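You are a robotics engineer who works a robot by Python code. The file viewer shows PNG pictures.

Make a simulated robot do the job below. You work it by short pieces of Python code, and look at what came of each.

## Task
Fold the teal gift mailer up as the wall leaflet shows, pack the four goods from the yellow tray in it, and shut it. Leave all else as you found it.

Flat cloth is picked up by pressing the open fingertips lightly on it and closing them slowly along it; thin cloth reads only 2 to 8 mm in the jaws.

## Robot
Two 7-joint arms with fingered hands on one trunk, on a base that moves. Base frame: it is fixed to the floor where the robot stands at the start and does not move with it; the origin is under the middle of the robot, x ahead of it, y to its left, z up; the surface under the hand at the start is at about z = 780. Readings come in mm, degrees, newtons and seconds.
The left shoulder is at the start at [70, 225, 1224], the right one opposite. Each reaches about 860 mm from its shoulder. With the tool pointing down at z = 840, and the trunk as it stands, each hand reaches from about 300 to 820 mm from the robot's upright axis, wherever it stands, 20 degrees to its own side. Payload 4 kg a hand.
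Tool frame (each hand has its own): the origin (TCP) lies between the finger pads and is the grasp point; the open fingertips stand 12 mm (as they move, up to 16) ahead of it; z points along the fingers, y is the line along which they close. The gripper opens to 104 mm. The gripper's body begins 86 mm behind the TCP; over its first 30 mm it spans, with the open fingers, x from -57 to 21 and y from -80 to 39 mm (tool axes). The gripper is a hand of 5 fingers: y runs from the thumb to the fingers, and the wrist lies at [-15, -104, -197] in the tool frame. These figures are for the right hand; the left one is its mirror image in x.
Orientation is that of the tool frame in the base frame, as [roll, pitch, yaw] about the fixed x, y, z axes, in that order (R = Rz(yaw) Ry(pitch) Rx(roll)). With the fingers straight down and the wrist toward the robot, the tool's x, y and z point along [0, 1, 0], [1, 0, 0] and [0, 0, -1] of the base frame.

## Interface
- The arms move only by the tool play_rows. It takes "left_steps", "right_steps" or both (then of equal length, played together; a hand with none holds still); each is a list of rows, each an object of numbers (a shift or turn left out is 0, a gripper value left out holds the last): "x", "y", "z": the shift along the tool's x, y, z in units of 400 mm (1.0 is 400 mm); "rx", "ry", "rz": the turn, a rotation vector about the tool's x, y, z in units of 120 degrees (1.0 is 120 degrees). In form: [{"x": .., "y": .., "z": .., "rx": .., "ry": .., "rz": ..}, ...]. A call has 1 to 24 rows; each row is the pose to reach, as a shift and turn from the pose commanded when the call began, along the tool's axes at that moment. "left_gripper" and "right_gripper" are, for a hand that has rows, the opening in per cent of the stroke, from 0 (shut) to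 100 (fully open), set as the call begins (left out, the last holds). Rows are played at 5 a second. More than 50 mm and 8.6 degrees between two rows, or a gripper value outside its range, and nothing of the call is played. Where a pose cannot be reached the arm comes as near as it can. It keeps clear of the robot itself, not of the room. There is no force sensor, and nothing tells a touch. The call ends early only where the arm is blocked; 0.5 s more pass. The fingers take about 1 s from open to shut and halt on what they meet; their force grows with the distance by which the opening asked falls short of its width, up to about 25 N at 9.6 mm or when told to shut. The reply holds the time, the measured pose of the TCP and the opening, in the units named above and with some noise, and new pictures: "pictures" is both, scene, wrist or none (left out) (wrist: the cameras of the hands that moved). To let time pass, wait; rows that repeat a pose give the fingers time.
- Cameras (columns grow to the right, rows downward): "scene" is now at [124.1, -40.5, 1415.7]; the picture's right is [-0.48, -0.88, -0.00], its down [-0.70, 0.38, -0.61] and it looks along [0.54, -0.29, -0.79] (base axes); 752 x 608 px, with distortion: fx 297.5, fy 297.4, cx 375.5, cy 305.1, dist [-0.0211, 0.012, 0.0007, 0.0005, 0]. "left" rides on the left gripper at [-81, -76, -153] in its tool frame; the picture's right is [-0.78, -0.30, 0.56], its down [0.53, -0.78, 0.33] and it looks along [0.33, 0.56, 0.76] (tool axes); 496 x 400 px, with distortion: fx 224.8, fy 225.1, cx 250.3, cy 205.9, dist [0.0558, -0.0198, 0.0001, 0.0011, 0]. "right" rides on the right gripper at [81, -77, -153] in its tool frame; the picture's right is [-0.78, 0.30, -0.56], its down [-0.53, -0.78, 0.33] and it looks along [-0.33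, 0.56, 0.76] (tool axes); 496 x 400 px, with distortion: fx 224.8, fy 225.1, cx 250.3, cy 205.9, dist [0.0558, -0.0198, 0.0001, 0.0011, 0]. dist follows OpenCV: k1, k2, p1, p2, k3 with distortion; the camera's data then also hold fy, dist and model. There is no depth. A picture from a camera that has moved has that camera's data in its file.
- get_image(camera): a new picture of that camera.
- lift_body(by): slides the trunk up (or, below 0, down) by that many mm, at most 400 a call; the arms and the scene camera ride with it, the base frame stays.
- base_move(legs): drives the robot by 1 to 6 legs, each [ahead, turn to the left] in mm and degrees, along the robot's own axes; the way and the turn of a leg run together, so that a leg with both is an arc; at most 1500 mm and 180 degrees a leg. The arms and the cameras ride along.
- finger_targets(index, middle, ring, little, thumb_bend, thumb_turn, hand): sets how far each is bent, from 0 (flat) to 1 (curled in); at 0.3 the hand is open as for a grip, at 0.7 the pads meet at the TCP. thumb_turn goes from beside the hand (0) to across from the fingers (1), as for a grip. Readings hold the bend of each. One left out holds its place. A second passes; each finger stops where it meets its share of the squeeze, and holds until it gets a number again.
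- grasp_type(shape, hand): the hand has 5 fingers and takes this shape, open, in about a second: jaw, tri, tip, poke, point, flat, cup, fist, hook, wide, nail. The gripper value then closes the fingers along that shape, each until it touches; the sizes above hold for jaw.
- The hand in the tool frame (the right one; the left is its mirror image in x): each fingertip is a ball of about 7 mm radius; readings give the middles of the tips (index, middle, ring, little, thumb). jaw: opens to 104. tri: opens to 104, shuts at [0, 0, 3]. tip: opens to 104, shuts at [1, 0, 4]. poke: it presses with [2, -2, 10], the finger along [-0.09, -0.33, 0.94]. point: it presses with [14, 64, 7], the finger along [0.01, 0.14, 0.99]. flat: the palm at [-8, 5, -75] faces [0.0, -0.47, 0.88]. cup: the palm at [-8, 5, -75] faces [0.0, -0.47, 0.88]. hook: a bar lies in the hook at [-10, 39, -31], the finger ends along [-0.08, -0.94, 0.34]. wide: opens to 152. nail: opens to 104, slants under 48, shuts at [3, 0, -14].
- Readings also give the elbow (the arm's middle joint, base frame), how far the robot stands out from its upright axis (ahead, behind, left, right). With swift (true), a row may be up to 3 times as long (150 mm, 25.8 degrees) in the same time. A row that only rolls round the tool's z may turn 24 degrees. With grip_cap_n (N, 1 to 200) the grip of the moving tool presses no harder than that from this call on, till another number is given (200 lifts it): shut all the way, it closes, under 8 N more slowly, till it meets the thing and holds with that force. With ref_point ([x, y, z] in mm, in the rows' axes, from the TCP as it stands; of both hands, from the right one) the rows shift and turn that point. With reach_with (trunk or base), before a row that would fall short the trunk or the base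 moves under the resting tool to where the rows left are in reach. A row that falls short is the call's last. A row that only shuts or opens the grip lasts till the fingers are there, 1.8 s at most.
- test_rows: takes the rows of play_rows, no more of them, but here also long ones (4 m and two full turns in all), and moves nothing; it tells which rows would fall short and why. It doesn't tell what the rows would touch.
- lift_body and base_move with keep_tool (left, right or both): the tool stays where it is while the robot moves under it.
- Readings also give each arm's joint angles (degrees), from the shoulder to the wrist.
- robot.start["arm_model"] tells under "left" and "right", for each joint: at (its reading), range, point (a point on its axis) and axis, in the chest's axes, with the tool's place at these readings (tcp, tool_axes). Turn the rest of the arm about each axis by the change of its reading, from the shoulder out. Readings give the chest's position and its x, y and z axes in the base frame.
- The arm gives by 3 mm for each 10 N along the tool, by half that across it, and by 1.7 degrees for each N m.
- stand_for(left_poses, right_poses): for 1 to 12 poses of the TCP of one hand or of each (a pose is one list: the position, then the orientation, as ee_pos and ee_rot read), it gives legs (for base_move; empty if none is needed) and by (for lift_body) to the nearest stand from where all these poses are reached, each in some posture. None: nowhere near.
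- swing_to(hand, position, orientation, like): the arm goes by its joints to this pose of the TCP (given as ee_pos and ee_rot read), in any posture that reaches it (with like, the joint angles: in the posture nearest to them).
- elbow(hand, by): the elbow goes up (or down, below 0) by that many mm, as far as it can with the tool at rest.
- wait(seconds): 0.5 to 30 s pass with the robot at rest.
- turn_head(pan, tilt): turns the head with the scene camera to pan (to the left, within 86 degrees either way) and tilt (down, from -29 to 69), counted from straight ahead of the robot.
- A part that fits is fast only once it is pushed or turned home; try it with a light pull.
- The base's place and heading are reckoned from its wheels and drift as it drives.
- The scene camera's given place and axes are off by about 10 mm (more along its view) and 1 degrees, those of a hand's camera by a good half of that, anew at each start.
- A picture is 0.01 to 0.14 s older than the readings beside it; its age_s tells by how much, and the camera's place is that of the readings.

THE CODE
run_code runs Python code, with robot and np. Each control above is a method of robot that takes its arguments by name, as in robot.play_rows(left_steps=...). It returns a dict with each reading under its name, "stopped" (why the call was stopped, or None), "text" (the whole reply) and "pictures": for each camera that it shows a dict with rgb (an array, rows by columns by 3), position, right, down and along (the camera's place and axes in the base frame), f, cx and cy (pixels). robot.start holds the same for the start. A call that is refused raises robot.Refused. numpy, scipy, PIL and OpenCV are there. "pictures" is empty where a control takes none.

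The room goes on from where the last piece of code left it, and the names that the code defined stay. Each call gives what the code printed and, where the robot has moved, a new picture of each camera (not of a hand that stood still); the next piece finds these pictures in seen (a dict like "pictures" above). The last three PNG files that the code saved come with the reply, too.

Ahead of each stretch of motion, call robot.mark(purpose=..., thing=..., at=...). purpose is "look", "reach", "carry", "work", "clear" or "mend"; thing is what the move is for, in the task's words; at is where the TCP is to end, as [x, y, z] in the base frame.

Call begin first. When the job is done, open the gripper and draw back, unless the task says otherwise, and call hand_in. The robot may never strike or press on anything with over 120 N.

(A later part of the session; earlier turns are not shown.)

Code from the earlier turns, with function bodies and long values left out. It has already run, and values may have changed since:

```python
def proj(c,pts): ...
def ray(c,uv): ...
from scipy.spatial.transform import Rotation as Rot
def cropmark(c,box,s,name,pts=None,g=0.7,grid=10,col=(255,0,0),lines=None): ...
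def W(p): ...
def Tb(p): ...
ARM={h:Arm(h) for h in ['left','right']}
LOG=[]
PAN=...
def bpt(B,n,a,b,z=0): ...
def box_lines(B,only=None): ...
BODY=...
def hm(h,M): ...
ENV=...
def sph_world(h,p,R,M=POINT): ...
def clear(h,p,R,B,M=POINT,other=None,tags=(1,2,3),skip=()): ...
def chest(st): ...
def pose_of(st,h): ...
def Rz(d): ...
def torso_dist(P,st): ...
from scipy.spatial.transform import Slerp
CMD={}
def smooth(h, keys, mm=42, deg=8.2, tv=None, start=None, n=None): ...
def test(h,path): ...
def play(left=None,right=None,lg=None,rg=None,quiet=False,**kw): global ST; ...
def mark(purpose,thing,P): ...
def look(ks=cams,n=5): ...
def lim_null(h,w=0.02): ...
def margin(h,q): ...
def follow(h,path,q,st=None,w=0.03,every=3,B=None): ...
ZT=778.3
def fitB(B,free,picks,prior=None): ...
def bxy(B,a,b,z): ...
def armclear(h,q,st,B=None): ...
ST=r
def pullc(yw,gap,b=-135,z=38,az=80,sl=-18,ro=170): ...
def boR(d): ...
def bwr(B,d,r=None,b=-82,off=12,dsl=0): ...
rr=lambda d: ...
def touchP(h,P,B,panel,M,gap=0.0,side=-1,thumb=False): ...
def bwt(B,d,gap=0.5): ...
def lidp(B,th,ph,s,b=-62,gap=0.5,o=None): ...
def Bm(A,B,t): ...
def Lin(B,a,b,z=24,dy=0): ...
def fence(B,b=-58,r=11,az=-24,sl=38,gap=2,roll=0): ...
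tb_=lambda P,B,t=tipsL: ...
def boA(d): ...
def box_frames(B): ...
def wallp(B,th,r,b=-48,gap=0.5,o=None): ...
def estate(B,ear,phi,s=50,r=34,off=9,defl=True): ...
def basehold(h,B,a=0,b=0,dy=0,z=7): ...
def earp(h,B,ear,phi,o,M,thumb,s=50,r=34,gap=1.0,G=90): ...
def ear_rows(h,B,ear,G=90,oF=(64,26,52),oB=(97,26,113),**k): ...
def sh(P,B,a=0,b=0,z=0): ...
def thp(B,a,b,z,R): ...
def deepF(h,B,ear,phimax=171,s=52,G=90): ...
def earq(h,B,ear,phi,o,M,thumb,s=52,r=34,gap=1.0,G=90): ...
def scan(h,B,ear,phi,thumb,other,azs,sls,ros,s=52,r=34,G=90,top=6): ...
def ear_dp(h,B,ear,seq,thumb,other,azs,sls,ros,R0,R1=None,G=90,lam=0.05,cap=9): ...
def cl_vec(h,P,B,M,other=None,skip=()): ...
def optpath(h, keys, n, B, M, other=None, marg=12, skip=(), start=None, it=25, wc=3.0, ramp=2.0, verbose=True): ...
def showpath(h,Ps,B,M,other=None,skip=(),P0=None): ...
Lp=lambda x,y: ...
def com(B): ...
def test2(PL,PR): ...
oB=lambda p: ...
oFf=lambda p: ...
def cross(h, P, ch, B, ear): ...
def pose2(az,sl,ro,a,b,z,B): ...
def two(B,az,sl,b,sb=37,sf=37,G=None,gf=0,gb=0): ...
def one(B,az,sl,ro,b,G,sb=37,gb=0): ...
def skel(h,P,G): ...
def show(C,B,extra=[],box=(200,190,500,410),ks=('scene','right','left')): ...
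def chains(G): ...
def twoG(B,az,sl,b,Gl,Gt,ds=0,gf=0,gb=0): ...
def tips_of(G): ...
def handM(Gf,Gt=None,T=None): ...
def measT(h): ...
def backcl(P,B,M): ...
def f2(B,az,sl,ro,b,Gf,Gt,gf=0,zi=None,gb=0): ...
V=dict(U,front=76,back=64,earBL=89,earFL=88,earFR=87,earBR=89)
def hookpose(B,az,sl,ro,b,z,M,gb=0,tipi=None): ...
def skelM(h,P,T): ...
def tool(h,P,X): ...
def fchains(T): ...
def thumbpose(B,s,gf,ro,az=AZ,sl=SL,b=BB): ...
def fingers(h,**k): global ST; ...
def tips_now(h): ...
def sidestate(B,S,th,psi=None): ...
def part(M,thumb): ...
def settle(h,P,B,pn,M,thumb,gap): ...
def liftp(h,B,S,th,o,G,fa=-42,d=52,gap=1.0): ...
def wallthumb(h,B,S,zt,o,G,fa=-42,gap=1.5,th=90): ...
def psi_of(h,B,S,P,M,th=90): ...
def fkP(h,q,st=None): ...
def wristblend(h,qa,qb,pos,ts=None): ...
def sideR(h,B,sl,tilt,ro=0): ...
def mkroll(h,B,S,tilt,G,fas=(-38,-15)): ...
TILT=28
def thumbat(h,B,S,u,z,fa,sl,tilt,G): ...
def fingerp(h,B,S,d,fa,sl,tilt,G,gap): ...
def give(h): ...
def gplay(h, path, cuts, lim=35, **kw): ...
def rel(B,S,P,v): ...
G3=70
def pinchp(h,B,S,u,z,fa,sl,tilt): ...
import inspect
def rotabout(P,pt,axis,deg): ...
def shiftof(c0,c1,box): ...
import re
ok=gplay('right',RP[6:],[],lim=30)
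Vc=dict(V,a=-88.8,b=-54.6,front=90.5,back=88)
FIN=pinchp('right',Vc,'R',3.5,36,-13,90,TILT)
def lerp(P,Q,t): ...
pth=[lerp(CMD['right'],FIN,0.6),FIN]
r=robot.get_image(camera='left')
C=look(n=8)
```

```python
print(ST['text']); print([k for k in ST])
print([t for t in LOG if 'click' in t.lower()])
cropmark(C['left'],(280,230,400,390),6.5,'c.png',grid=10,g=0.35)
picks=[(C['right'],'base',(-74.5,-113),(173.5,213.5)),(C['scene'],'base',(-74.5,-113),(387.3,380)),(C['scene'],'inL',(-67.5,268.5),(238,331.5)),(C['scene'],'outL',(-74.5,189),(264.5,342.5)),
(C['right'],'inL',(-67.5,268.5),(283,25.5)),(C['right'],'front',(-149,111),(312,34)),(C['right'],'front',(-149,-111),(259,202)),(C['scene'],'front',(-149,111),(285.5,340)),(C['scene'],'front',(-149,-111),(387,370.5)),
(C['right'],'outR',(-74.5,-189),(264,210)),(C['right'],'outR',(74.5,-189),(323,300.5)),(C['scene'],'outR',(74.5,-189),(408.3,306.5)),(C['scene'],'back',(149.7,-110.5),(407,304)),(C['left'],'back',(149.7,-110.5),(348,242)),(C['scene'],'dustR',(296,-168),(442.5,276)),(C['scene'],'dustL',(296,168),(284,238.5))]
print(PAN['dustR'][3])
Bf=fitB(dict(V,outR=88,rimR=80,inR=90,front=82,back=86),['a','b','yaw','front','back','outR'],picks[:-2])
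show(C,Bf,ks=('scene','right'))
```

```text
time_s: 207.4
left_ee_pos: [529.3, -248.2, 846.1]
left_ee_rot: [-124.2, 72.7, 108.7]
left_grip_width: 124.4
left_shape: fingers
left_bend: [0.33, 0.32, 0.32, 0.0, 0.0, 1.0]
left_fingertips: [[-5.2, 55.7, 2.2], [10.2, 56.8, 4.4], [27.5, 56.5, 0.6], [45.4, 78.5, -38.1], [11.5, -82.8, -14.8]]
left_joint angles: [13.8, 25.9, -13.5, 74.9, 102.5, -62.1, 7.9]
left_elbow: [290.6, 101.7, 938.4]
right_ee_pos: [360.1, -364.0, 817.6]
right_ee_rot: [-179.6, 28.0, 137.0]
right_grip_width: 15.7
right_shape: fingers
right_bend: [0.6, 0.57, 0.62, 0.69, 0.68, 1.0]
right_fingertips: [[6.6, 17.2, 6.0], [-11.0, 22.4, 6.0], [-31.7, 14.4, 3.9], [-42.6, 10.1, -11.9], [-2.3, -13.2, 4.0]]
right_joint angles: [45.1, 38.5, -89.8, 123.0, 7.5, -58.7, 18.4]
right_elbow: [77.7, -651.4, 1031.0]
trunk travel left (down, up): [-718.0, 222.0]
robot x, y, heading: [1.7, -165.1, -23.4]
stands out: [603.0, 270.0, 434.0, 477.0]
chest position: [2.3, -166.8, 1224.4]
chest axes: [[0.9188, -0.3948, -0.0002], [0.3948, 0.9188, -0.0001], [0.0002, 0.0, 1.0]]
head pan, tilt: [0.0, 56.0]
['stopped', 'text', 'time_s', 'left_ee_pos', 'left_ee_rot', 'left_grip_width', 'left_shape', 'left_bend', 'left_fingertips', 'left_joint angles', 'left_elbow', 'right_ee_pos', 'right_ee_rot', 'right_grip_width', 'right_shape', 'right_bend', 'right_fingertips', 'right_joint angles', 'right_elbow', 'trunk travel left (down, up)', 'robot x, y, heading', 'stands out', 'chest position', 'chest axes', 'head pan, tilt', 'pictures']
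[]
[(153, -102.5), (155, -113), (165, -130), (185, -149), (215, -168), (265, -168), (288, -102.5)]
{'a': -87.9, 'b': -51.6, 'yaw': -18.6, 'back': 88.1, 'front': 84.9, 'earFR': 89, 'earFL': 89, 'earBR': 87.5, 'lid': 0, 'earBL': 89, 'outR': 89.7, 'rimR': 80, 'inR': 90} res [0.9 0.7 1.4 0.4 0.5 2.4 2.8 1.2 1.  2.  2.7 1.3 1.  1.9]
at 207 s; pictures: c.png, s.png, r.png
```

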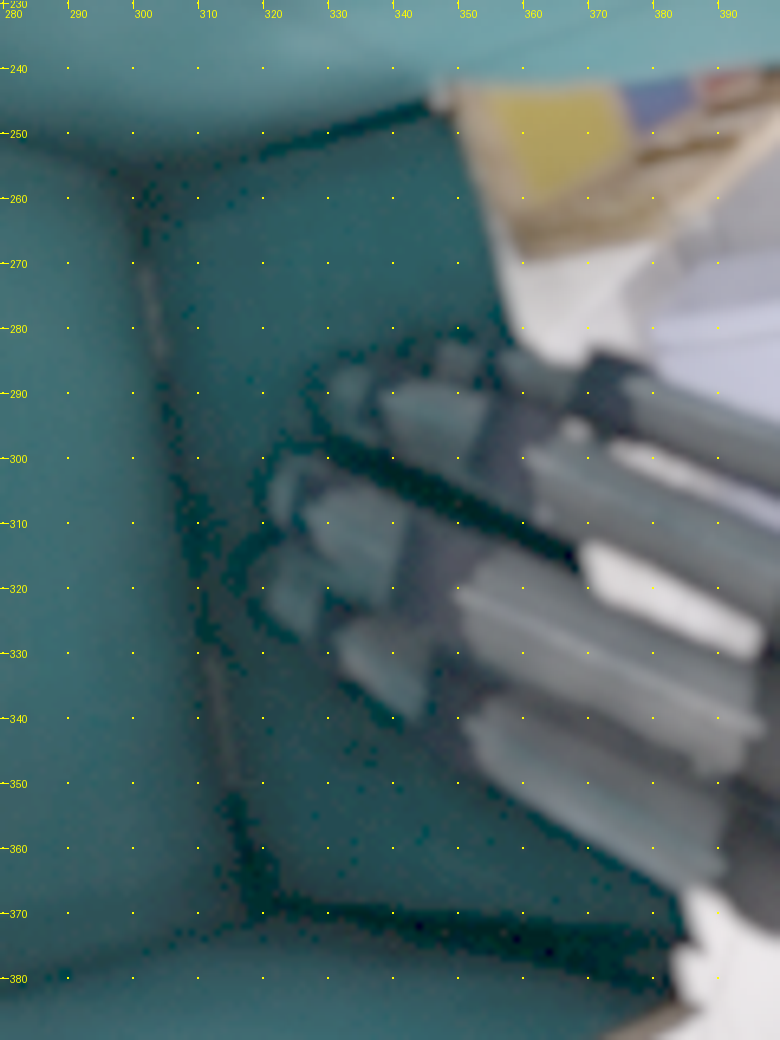

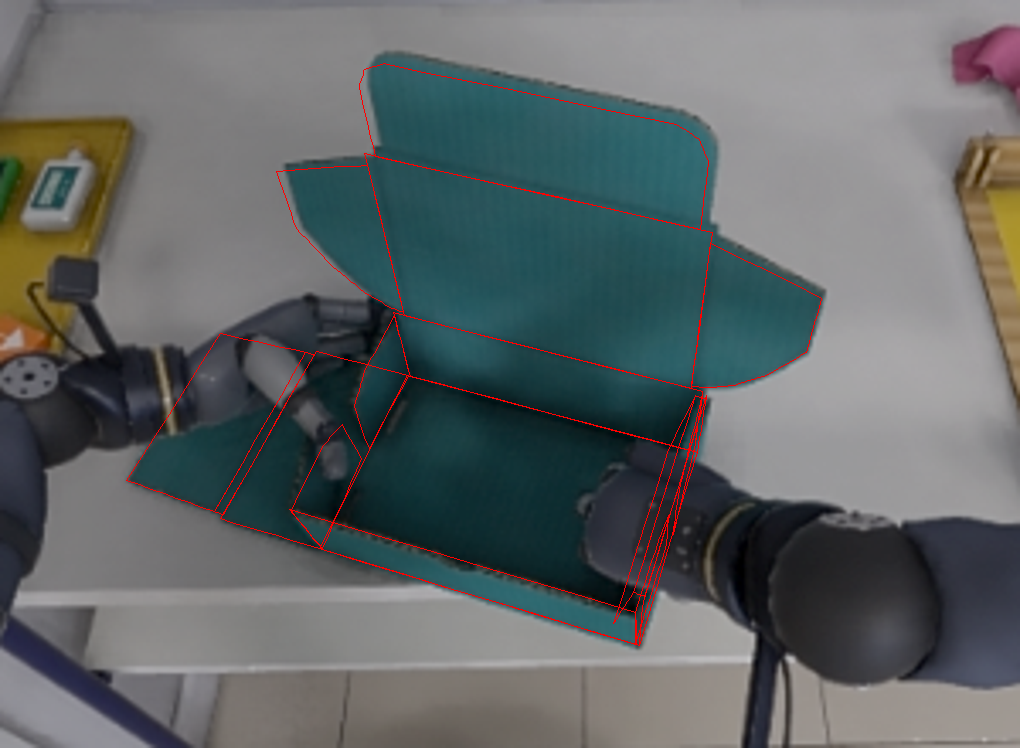

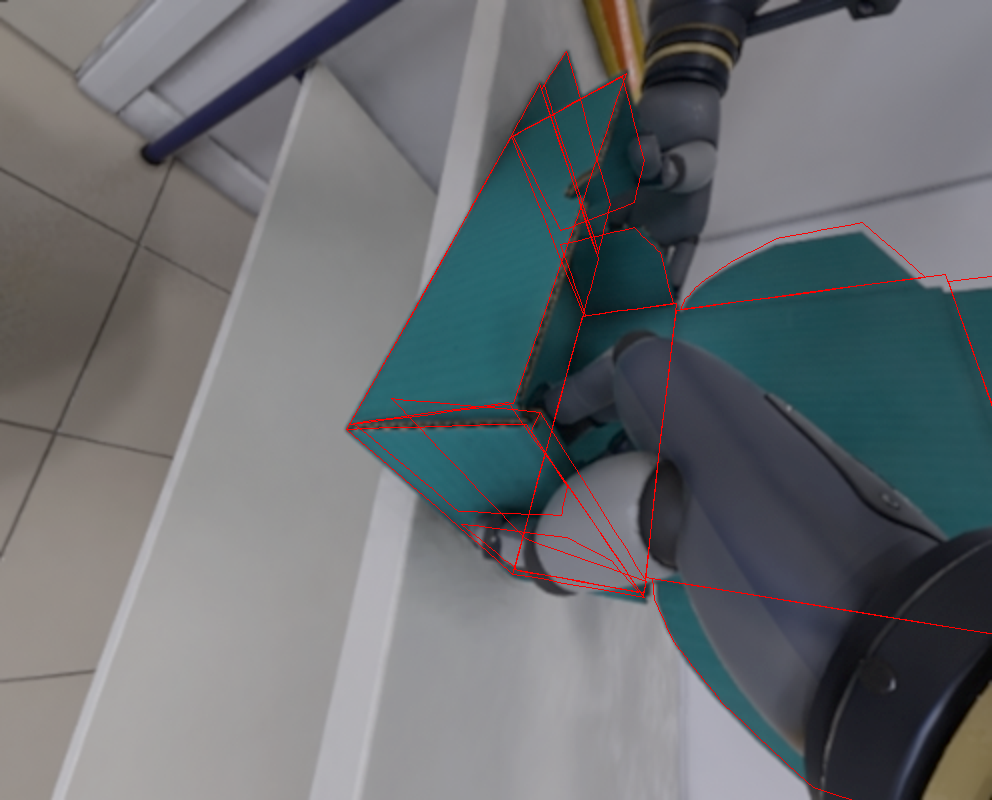

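```python
def hit(c,uv,z):
    o,d=c['position'],ray(c,np.array([uv],float))
    d=np.asarray(d).reshape(-1)[-3:]
    return o+d*(z-o[2])/d[2]
for uv in [(302.5,277),(313,340),(300,257),(319,369)]:
    p=Tb(hit(C['left'],uv,ZT+2.5)); print(uv,(Rz(Bf['yaw']).T@(p-bxy(Bf,0,-113,0))).round(1))
P=pose_of(ST,'right')
for t in ST['right_fingertips']: print((Rz(Bf['yaw']).T@(P[0]+P[1]@np.array(t)-bxy(Bf,0,-113,0))).round(1))
for ps in (170,175,180):
    Bx=dict(Bf,rimR=80,inR=ps-80); print(ps,[proj(C['left'],W(bpt(Bx,'inR',a,-270)))[0].round(1) for a in (39.5,-39.5)])
cropmark(C['left'],(280,230,400,390),6.5,'c.png',grid=0,g=0.4,lines=box_lines(dict(Bf,rimR=85,inR=88)))
```

```text
(302.5, 277) [39.7 14.6  2.5]
(313, 340) [-41.5  15.8   2.5]
(300, 257) [71.1 11.8  2.5]
(319, 369) [-72.6  13.5   2.5]
[-21.3  17.3  30.8]
[-5.6 22.  39. ]
[11.4 13.4 50.7]
[13.5  9.2 69.7]
[-15.5 -13.3  36.9]
170 [array([302.2, 276.4]), array([313. , 338.4])]
175 [array([304., 277.]), array([314.9, 338.1])]
180 [array([306.1, 277.5]), array([317.1, 337.9])]
at 207 s; pictures: c.png
```

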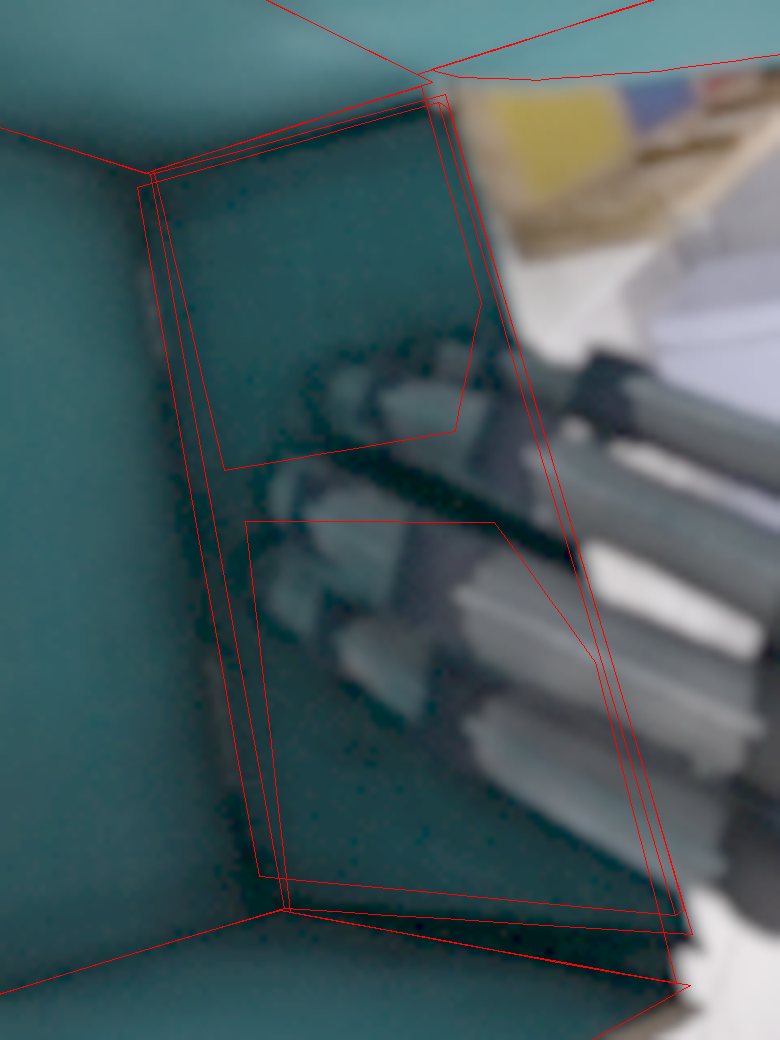

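```python
Vk=dict(Bf,b=Bf['b']-2.5,a=Bf['a']-0.8,outR=89,rimR=80,inR=92)
for tl in (28,20,14,8):
    P=pinchp('right',Vk,'R',6,20,-13,90,tl)
    M=handM(28)
    S=sph_world('right',*P,M); low=(S[:,2]-S[:,3]).min()-ZT
    P=(P[0]+np.array([0,0,5.5-low]),P[1])
    pth=smooth('right',[P],mm=10,deg=6)
    q,w=follow('right',pth,np.array(ST['right_joint angles']),B=Vk,every=0)
    print(tl,P[0].round(1),q.round(),round(w),clear('right',*P,Vk,M,skip=('inR','outR','base','earFR','earBR','table')),[rel(Vk,'R',P,np.array(t)).tolist() for t in ST['right_fingertips']])
    print('   ',test('right',pth))
```

```text
28 [-136.5 -150.9  797.2] [ 42.  39. -88. 119.   7. -54.  15.] 22 [(0.6, 'rimR', 2), (8.8, 'front', 2), (54.6, 'back', 1)] [[-17.0, 23.0, 10.0], [-2.0, 28.0, 19.0], [15.0, 20.0, 30.0], [18.0, 16.0, 49.0], [-10.0, -7.0, 16.0]]
    every row is in reach
20 [-136.1 -151.   796.6] [ 46.  40. -88. 117.  20. -50.  13.] 23 [(4.6, 'rimR', 2), (20.1, 'front', 2), (48.5, 'back', 1)] [[-18.0, 23.0, 10.0], [-2.0, 28.0, 16.0], [17.0, 20.0, 26.0], [22.0, 16.0, 44.0], [-10.0, -7.0, 15.0]]
    every row is in reach
14 [-135.8 -151.1  796.2] [ 48.  40. -88. 115.  30. -47.  10.] 23 [(6.9, 'rimR', 2), (28.5, 'front', 2), (44.3, 'back', 1)] [[-19.0, 23.0, 10.0], [-2.0, 28.0, 15.0], [18.0, 20.0, 22.0], [25.0, 16.0, 40.0], [-11.0, -7.0, 15.0]]
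    every row is in reach
8 [-135.5 -151.2  795.6] [ 50.  40. -88. 113.  41. -44.   6.] 22 [(8.0, 'rimR', 2), (36.9, 'front', 2), (40.4, 'back', 1)] [[-19.0, 23.0, 10.0], [-2.0, 28.0, 13.0], [19.0, 20.0, 18.0], [27.0, 16.0, 35.0], [-11.0, -7.0, 14.0]]
    every row is in reach
at 207 s; pictures: scene
```

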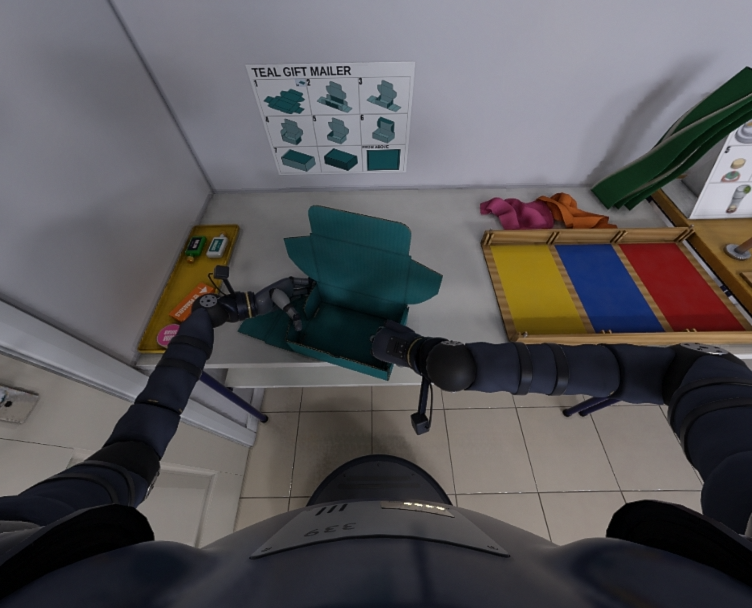

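```python
TILT2=12
LOW=pinchp('right',Vk,'R',4.5,17.5,-13,90,TILT2)
print(LOW[0].round(1),[rel(Vk,'R',LOW,t).tolist() for t in tips_of(39)])
pth=[CMD['right']]+smooth('right',[LOW],mm=8,deg=6)
print(len(pth))
mark('work','right inner wall of the mailer',LOW)
ok=gplay('right',pth,[3],lim=25,rg=24)
if ok:
    fingers('right',index=0.72,middle=0.72,ring=0.72,little=0.66,thumb_bend=0.72)
    print('give',give('right')); print(ST['text'][:120], 'click' in ST['text'].lower())
C=look(n=8)
cropmark(C['right'],(150,20,380,320),3.3,'a.png',grid=10,g=0.6)
cropmark(C['scene'],(235,270,425,390),5.4,'b.png',grid=10,g=0.6)
cropmark(C['left'],(280,230,400,390),6.5,'c.png',grid=10,g=0.4)
```

```text
Traceback (most recent call last):
  File "code252", line 4, in <module>
    print(LOW[0].round(1),[rel(Vk,'R',LOW,t).tolist() for t in tips_of(39)])
                           ~~~^^^^^^^^^^^^^^
  File "code226", line 15, in rel
    def rel(B,S,P,v): return (Rz(B['yaw']).T@(P[0]+P[1]@v-bxy(B,0,113 if S=='L' else -113,0))).round()
                                                   ~~~~^~
ValueError: matmul: Input operand 1 has a mismatch in its core dimension 0, with gufunc signature (n?,k),(k,m?)->(n?,m?) (size 2 is different from 3)
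at 207 s; pictures: none, as the robot has not moved
```

```python
print(tips_of(39))
print(LOW[0].round(1),[rel(Vk,'R',LOW,np.array(t)).tolist() for t in ([6,19.5,4],[-11,19.5,4],[-27,20,0],[0,-19.5,3])])
```

```text
[[ 18.6    4.23]
 [ 19.43   3.72]
 [ 19.95   0.  ]
 [ 21.52 -12.  ]
 [-19.39   2.32]]
[-136.2 -152.6  798.7] [[-19.0, 24.0, 15.0], [-2.0, 24.0, 19.0], [13.0, 24.0, 26.0], [-13.0, -15.0, 18.0]]
at 207 s; pictures: none, as the robot has not moved
```

```python
pth=[CMD['right']]+smooth('right',[LOW],mm=8,deg=6)
print(len(pth))
mark('work','right inner wall of the mailer',LOW)
ok=gplay('right',pth,[3],lim=25,rg=24)
if ok:
    fingers('right',index=0.72,middle=0.72,ring=0.72,little=0.66,thumb_bend=0.72)
    print('give',give('right')); print(ST['text'][:120], 'click' in ST['text'].lower())
C=look(n=8)
cropmark(C['right'],(150,20,380,320),3.3,'a.png',grid=10,g=0.6)
cropmark(C['scene'],(235,270,425,390),5.4,'b.png',grid=10,g=0.6)
cropmark(C['left'],(280,230,400,390),6.5,'c.png',grid=10,g=0.4)
```

```text
5
stopped: None t 209.7 chest z 1224.5
  right tcp [-138.6 -151.5  806.9] off [ 0.2  0.6 -0.9] 0.2 deg w 21.9 idx [-136.7 -131.9  801.8] thumb [-141.4 -165.3  805.7] elbow [-285. -537. 1046.] 
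     q [47.8, 39.7, -89.1, 119.6, 19.5, -52.0, 16.0] bend [0.62, 0.61, 0.63, 0.64, 0.64, 1.0]
   force est 6 N after row 3
stopped: None t 210.7 chest z 1224.5
  right tcp [-136.1 -151.1  798.6] off [ 0.1  1.5 -0.1] 0.1 deg w 20.4 idx [-134.4 -130.2  793.3] thumb [-140.8 -166.4  795.4] elbow [-275. -536. 1061.] 
     q [51.5, 40.2, -90.2, 114.7, 34.1, -45.0, 10.6] bend [0.6, 0.6, 0.63, 0.64, 0.64, 1.0]
   force est 10 N after row 5
stopped: None t 212.3 chest z 1224.5
  right tcp [-135.2 -152.8  798. ] off [ 1.  -0.2 -0.7] 0.4 deg w 5.5 idx [-138.6 -145.9  793.7] thumb [-139.  -165.6  792.5] elbow [-277. -536. 1060.] 
     q [51.7, 40.3, -90.3, 114.7, 34.5, -45.1, 10.3] bend [0.71, 0.71, 0.71, 0.66, 0.7, 1.0]
[[6.2, 5.5, 3.1], [-10.5, 5.5, 2.1], [-28.2, 5.4, -0.4], [-42.8, 15.7, -12.3], [0.7, -13.3, 5.5]]
give 6.6794761420834705
time_s: 212.3
left_ee_pos: [529.8, -250.3, 845.9]
left_ee_rot: [-124.2, 72.7, 108.7]
left_grip_width: 123.6
left_shape:  False
at 212 s; pictures: scene, right, a.png, b.png, c.png
```

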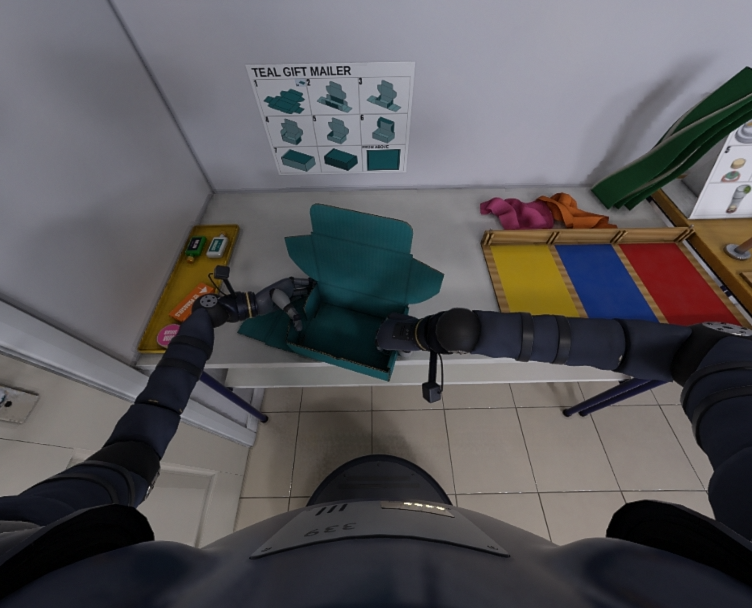

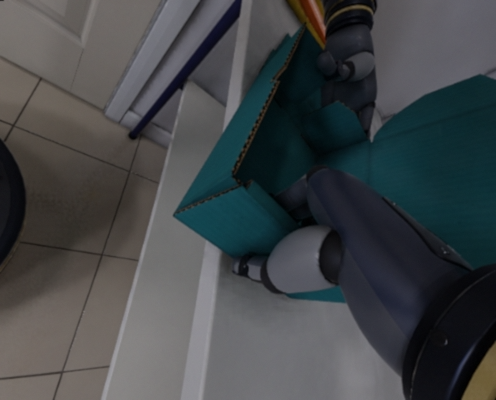

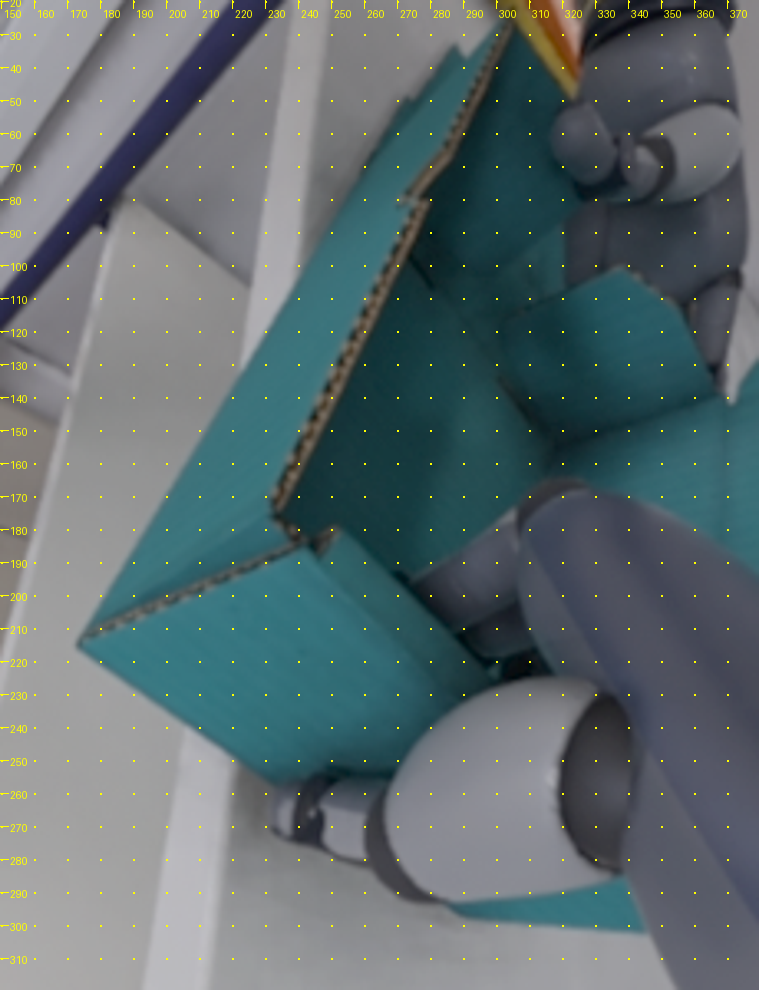

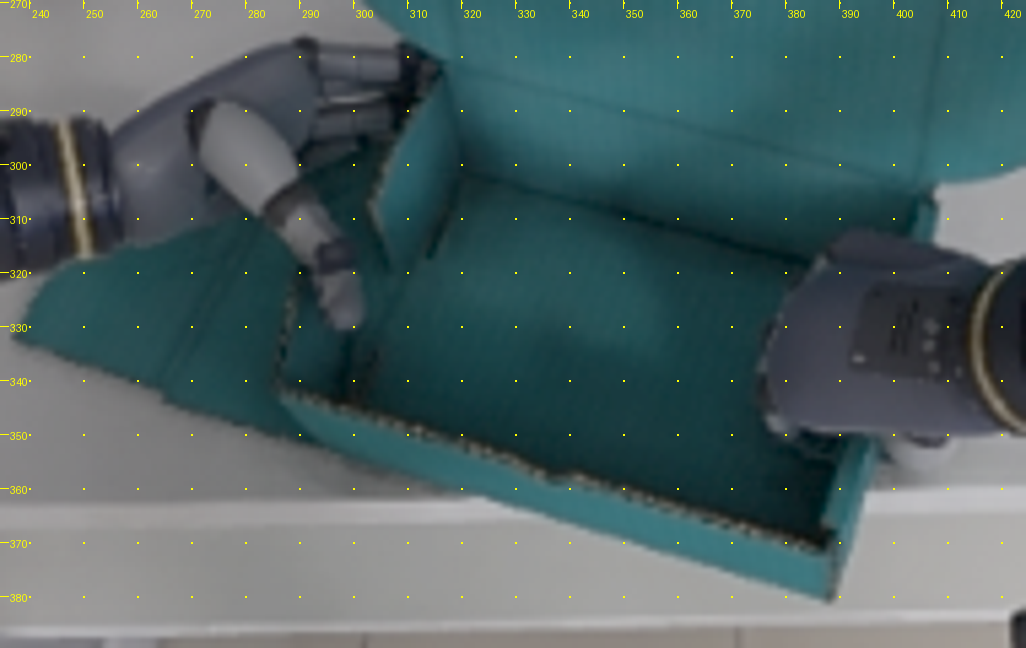

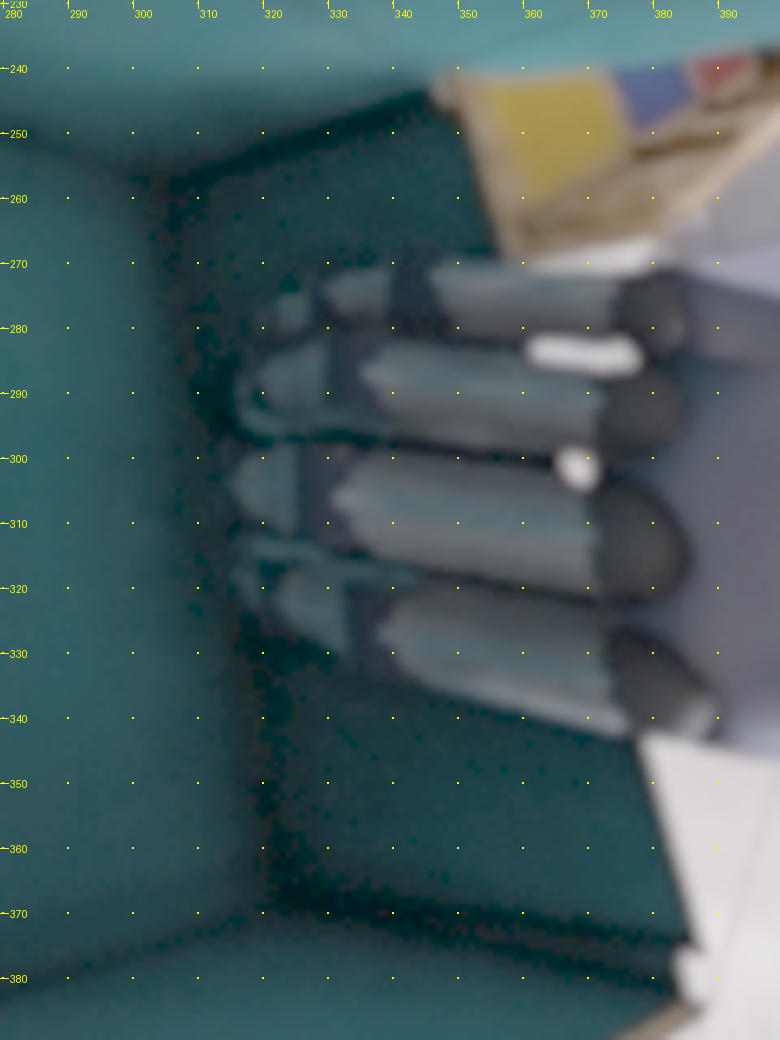

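```python
for t in LOG[-3:]: print([l for l in t.split('\n') if not l.startswith(('left_','right_','chest','robot x','stands','trunk','head'))])
print(ST.keys())
C=look(n=10)
cropmark(C['right'],(220,160,290,220),14,'a.png',grid=10,g=0.55)
picks=[(C['right'],'base',(-74.5,-113),(173,214.5)),(C['scene'],'base',(-74.5,-113),(388,380.5)),(C['scene'],'inL',(-67.5,268.5),(237,332)),(C['scene'],'outL',(-74.5,189),(264.5,343.3)),
(C['right'],'inL',(-67.5,268.5),(287.5,33)),(C['right'],'front',(-149,111),(305.5,25)),(C['right'],'front',(-149,-111),(232.5,175.5)),(C['scene'],'front',(-149,111),(286,342)),(C['scene'],'front',(-149,-111),(387,371.5)),
(C['right'],'outR',(-74.5,-189),(241,185)),(C['scene'],'outR',(74.5,-189),(407.5,305.5)),(C['scene'],'back',(149.7,-110.5),(406.5,303.5)),(C['left'],'back',(149.7,-110.5),(348,241)),(C['scene'],'dustR',(265,-168),(443.5,274.5)),(C['scene'],'dustL',(265,168),(285,237))]
Bf=fitB(dict(V,outR=88,rimR=90,inR=90,front=82,back=86),['a','b','yaw','front','back','outR','lid'],picks)
for al in (50,70,90):
    print(al,[proj(C['right'],W(bpt(dict(Bf,rimR=al),'rimR',-71,b)))[0].round(1) for b in (-189,-196)])
show(C,Bf,ks=('scene','right'))
```

```text
['time_s: 209.7', "right joints allow a turn about the tool's z of: [140.0, -230.0]"]
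['time_s: 210.7', "right joints allow a turn about the tool's z of: [130.0, -220.0]"]
['time_s: 212.3']
dict_keys(['stopped', 'text', 'time_s', 'left_ee_pos', 'left_ee_rot', 'left_grip_width', 'left_shape', 'left_bend', 'left_fingertips', 'left_joint angles', 'left_elbow', 'right_ee_pos', 'right_ee_rot', 'right_grip_width', 'right_shape', 'right_bend', 'right_fingertips', 'right_joint angles', 'right_elbow', 'trunk travel left (down, up)', 'robot x, y, heading', 'stands out', 'chest position', 'chest axes', 'head pan, tilt', 'pictures'])
{'a': -92.2, 'b': -52.5, 'yaw': -18.8, 'back': 83.9, 'front': 85.0, 'earFR': 89, 'earFL': 89, 'earBR': 87.5, 'lid': 0.0, 'earBL': 89, 'outR': 90.3, 'rimR': 90, 'inR': 90} res [1.  0.9 0.1 0.3 1.5 0.7 0.3 1.7 0.3 1.4 1.9 1.4 2.1 0.5 0.6]
50 [array([246.7, 189.5]), array([255.9, 179.6])]
70 [array([246.7, 189.5]), array([253.6, 179.2])]
90 [array([246.7, 189.5]), array([250.7, 180. ])]
at 212 s; pictures: a.png, s.png, r.png
```

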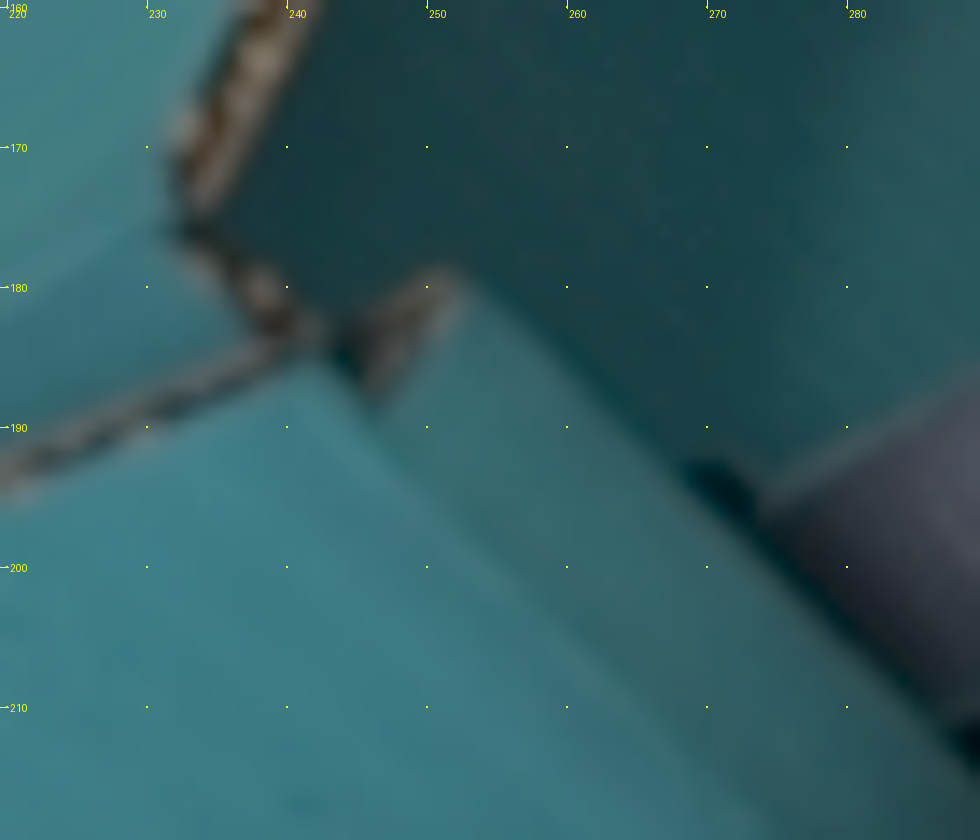

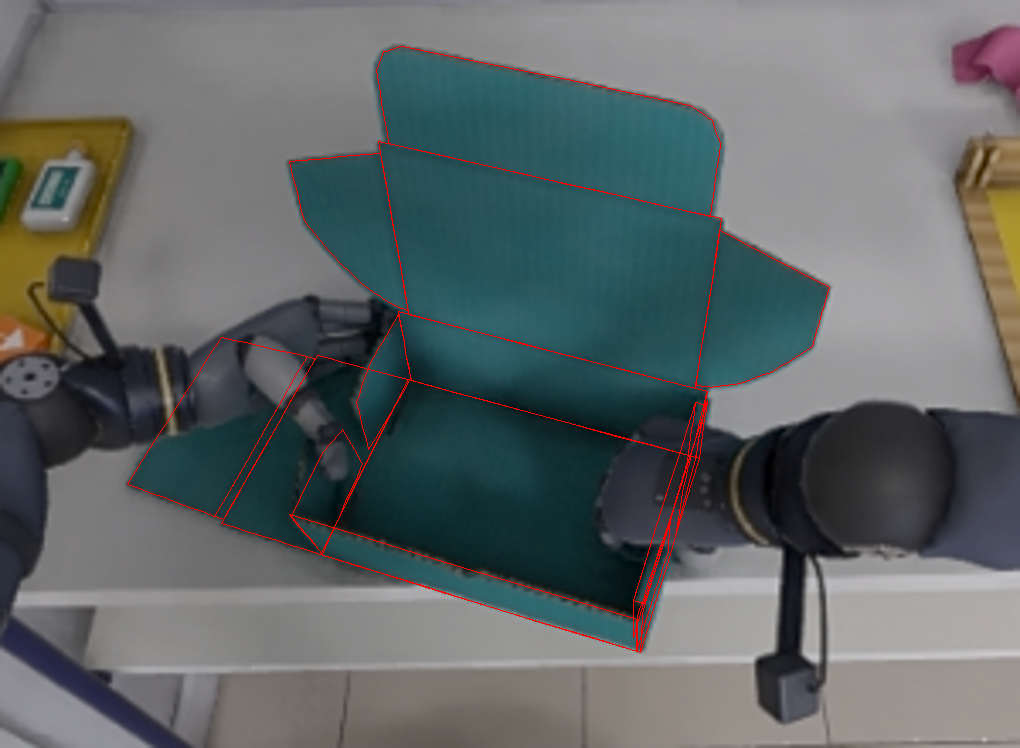

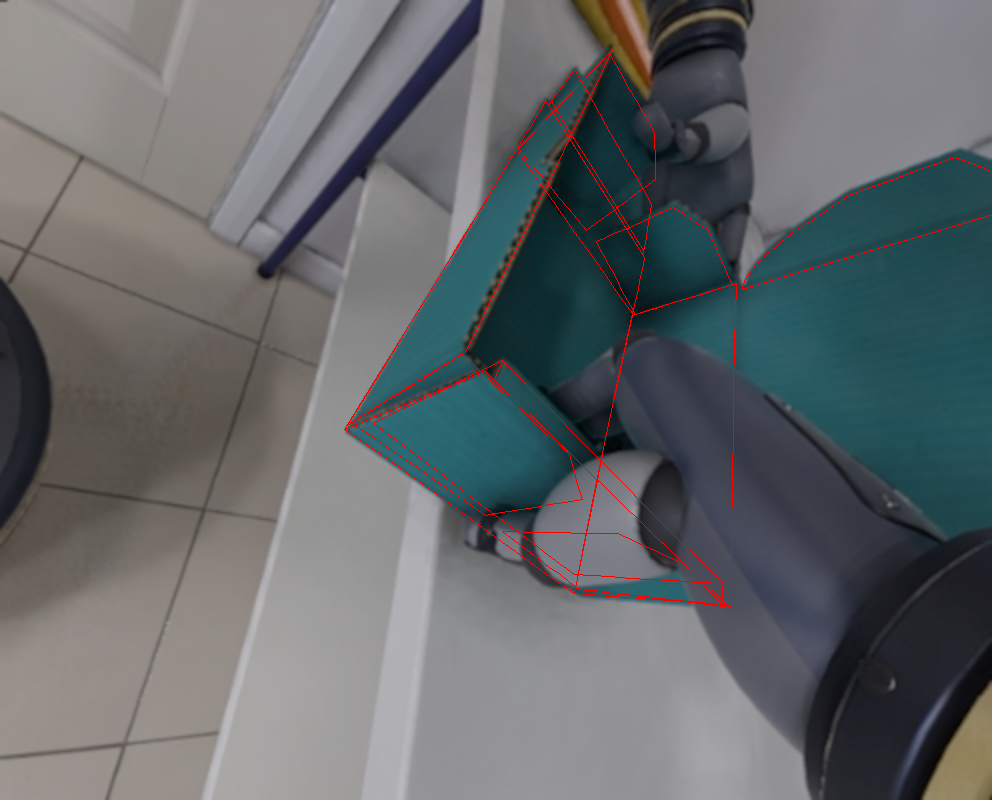

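```python
Cb=C
DN=(LOW[0]+np.array([0,0,-6.]),LOW[1])
mark('work','tabs of the right inner wall',DN)
ok=gplay('right',[lerp(LOW,DN,0.5),DN],[],lim=35)
print(ST['right_fingertips']); print([l for l in ST['text'].split('\n') if not l.startswith(('left_','right_','chest','robot x','stands','trunk','head'))])
C=look(n=10)
cropmark(Cb['right'],(220,160,290,220),10,'a.png',grid=10,g=0.55)
cropmark(C['right'],(220,160,290,220),10,'b.png',grid=10,g=0.55)
cropmark(C['left'],(280,230,400,390),6.5,'c.png',grid=10,g=0.4)
```

```text
stopped: None t 213.1 chest z 1224.6
  right tcp [-135.5 -152.6  796.9] off [ 0.7 -0.   4.2] 0.4 deg w 5.9 idx [-139.7 -145.9  794.3] thumb [-139.1 -166.9  791.7] elbow [-277. -538. 1060.] 
     q [51.4, 40.2, -90.3, 114.3, 34.0, -44.7, 10.3] bend [0.71, 0.71, 0.71, 0.66, 0.7, 1.0]
   force est 17 N after row 2
[[6.5, 5.0, 1.3], [-11.3, 4.5, 0.9], [-27.7, 5.9, -1.9], [-42.8, 15.7, -12.3], [0.1, -14.7, 5.3]]
['time_s: 213.1', "right joints allow a turn about the tool's z of: [140.0, -220.0]"]
at 213 s; pictures: scene, a.png, b.png, c.png
```

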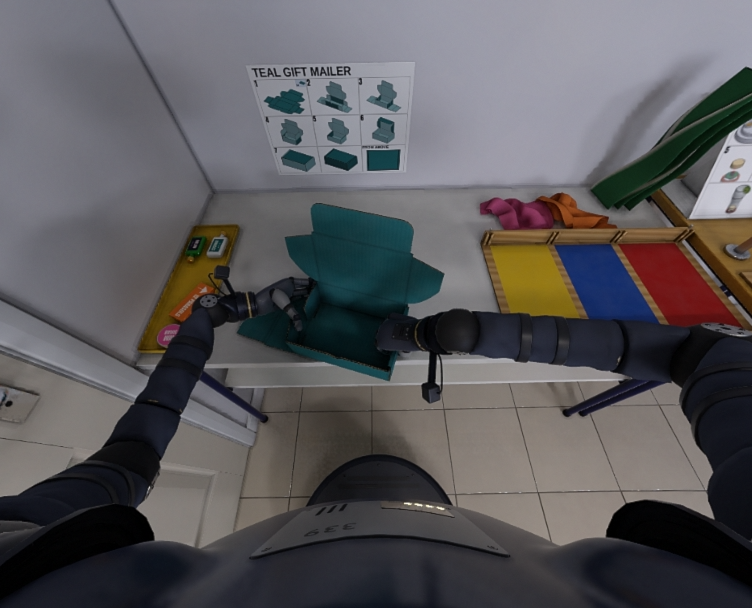

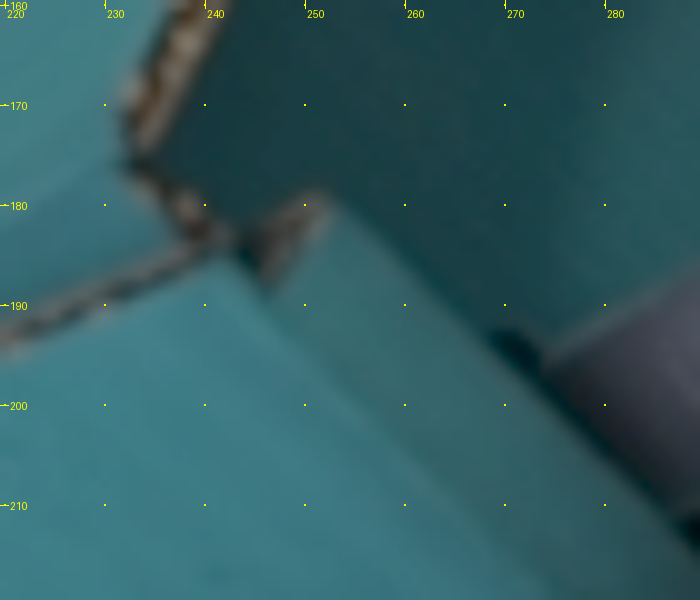

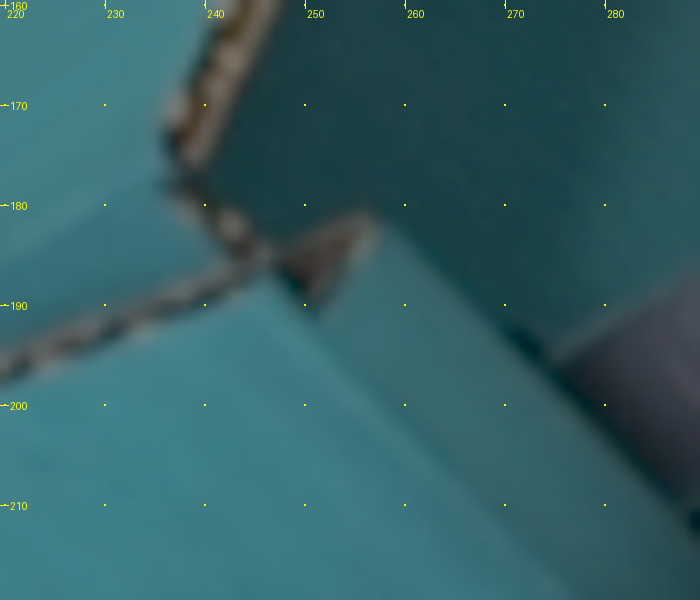

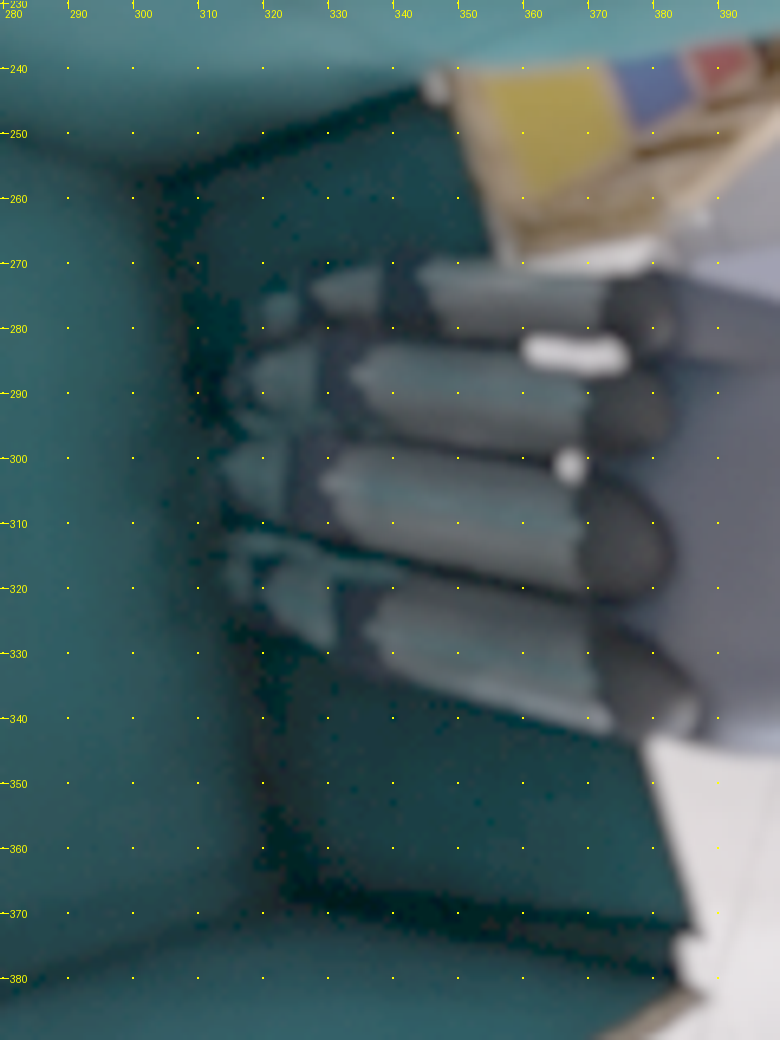

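```python
print(ENV); print(BODY)
def desc(h,P,B,S,G):
    Rl=Rz(B['yaw']).T@P[1]
    return rel(B,S,P,hm(h,np.array([0,-G/2,3.]))).tolist(), rel(B,S,P,hm(h,np.array([6,G/2,4.]))).tolist(), 'slope %.0f'%np.degrees(np.arctan2(-Rl[2,2],abs(Rl[1,2]))), 'tilt %.0f'%np.degrees(np.arcsin(Rl[0,2]))
for nm in ('LIFT','PUSH'):
    print(nm)
    for x in globals()[nm]:
        if isinstance(x[0],dict): print({k:round(v) for k,v in x[0].items() if k[-1]=='R' and k[:3]!='ear'},desc('right',x[1],V,'R',G3))
        else: print(desc('right',x,V,'R',G3))
print(ARM['left'].rng,ARM['right'].rng)
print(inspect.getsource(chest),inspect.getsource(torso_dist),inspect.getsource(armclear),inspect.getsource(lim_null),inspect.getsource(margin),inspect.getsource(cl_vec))
for t in LOG[-16:]:
    print(re.search(r'time_s: ([\d.]+)',t).group(1),re.search(r'right_ee_pos: (.*)',t).group(1),re.search(r'right_joint angles: (.*)',t).group(1))
```

```text
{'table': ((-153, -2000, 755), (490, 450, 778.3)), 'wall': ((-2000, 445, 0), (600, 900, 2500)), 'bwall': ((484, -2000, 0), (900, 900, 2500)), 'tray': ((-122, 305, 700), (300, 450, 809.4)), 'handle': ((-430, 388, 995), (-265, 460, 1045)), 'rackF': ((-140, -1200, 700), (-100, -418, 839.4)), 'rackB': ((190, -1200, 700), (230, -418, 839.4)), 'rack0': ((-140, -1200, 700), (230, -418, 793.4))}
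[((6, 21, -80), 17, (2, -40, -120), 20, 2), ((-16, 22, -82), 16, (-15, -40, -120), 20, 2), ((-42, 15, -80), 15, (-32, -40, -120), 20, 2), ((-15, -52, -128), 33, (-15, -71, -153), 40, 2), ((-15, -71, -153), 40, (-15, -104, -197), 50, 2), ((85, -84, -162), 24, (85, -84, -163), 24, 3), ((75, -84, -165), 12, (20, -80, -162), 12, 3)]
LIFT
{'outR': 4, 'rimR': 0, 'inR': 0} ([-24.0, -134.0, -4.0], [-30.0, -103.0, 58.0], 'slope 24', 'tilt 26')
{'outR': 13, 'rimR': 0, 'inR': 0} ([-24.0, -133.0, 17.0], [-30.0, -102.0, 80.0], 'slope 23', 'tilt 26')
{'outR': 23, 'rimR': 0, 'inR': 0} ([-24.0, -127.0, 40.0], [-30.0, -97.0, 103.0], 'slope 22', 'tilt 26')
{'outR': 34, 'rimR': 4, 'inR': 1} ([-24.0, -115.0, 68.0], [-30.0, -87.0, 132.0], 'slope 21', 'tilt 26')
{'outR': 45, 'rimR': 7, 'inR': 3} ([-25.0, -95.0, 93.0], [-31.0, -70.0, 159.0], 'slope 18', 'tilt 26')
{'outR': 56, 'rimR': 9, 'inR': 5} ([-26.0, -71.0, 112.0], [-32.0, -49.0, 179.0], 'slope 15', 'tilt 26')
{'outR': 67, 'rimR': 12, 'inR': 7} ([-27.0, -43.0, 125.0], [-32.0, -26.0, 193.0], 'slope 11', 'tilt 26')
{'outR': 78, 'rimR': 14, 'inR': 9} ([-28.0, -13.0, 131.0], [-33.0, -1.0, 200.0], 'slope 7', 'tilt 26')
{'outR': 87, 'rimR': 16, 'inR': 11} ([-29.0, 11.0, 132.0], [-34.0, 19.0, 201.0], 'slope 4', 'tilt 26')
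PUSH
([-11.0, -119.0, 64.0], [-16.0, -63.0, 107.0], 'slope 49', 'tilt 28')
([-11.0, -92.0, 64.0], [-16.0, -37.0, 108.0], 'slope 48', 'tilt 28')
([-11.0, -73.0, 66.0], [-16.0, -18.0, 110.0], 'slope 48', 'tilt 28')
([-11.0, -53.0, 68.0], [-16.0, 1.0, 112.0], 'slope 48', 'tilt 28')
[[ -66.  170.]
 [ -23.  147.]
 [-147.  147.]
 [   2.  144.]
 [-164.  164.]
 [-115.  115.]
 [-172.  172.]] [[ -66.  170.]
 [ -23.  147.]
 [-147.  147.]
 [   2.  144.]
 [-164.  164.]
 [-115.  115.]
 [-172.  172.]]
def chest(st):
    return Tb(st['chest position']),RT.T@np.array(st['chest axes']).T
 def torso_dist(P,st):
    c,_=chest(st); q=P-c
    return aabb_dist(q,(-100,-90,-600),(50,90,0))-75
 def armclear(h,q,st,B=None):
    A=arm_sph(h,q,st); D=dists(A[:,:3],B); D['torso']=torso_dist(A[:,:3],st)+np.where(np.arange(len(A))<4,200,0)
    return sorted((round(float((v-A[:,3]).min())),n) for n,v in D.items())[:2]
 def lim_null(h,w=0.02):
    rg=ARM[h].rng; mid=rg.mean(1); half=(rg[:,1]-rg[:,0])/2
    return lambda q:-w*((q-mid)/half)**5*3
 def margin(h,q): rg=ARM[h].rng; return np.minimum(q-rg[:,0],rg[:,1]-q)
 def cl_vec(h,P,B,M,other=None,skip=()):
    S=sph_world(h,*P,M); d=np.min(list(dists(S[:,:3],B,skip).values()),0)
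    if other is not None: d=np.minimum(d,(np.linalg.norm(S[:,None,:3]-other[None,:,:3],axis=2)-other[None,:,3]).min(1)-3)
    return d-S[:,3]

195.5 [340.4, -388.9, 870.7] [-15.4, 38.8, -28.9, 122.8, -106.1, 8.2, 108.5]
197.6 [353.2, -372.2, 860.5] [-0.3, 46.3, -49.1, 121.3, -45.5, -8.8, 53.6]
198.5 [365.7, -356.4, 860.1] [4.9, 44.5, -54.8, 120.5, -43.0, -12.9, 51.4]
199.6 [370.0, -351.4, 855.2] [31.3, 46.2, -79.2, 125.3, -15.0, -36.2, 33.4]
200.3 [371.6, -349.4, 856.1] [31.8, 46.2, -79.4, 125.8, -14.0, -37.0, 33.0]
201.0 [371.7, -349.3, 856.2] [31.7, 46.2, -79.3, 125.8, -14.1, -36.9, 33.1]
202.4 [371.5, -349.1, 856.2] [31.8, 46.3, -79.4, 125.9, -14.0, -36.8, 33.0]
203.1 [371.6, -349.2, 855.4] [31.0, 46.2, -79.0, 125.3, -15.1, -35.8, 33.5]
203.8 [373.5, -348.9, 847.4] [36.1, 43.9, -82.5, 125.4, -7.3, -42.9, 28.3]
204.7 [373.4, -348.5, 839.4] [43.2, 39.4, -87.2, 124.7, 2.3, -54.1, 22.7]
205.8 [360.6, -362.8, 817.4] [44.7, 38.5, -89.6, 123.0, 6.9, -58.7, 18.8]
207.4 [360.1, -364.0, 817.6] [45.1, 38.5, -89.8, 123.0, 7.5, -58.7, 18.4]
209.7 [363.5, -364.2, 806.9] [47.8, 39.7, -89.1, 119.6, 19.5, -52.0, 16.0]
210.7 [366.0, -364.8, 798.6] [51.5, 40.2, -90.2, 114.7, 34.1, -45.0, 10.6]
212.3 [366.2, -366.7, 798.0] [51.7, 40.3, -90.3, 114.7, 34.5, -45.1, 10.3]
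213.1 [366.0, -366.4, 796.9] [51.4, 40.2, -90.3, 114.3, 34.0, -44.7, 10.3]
at 213 s; pictures: none, as the robot has not moved
```

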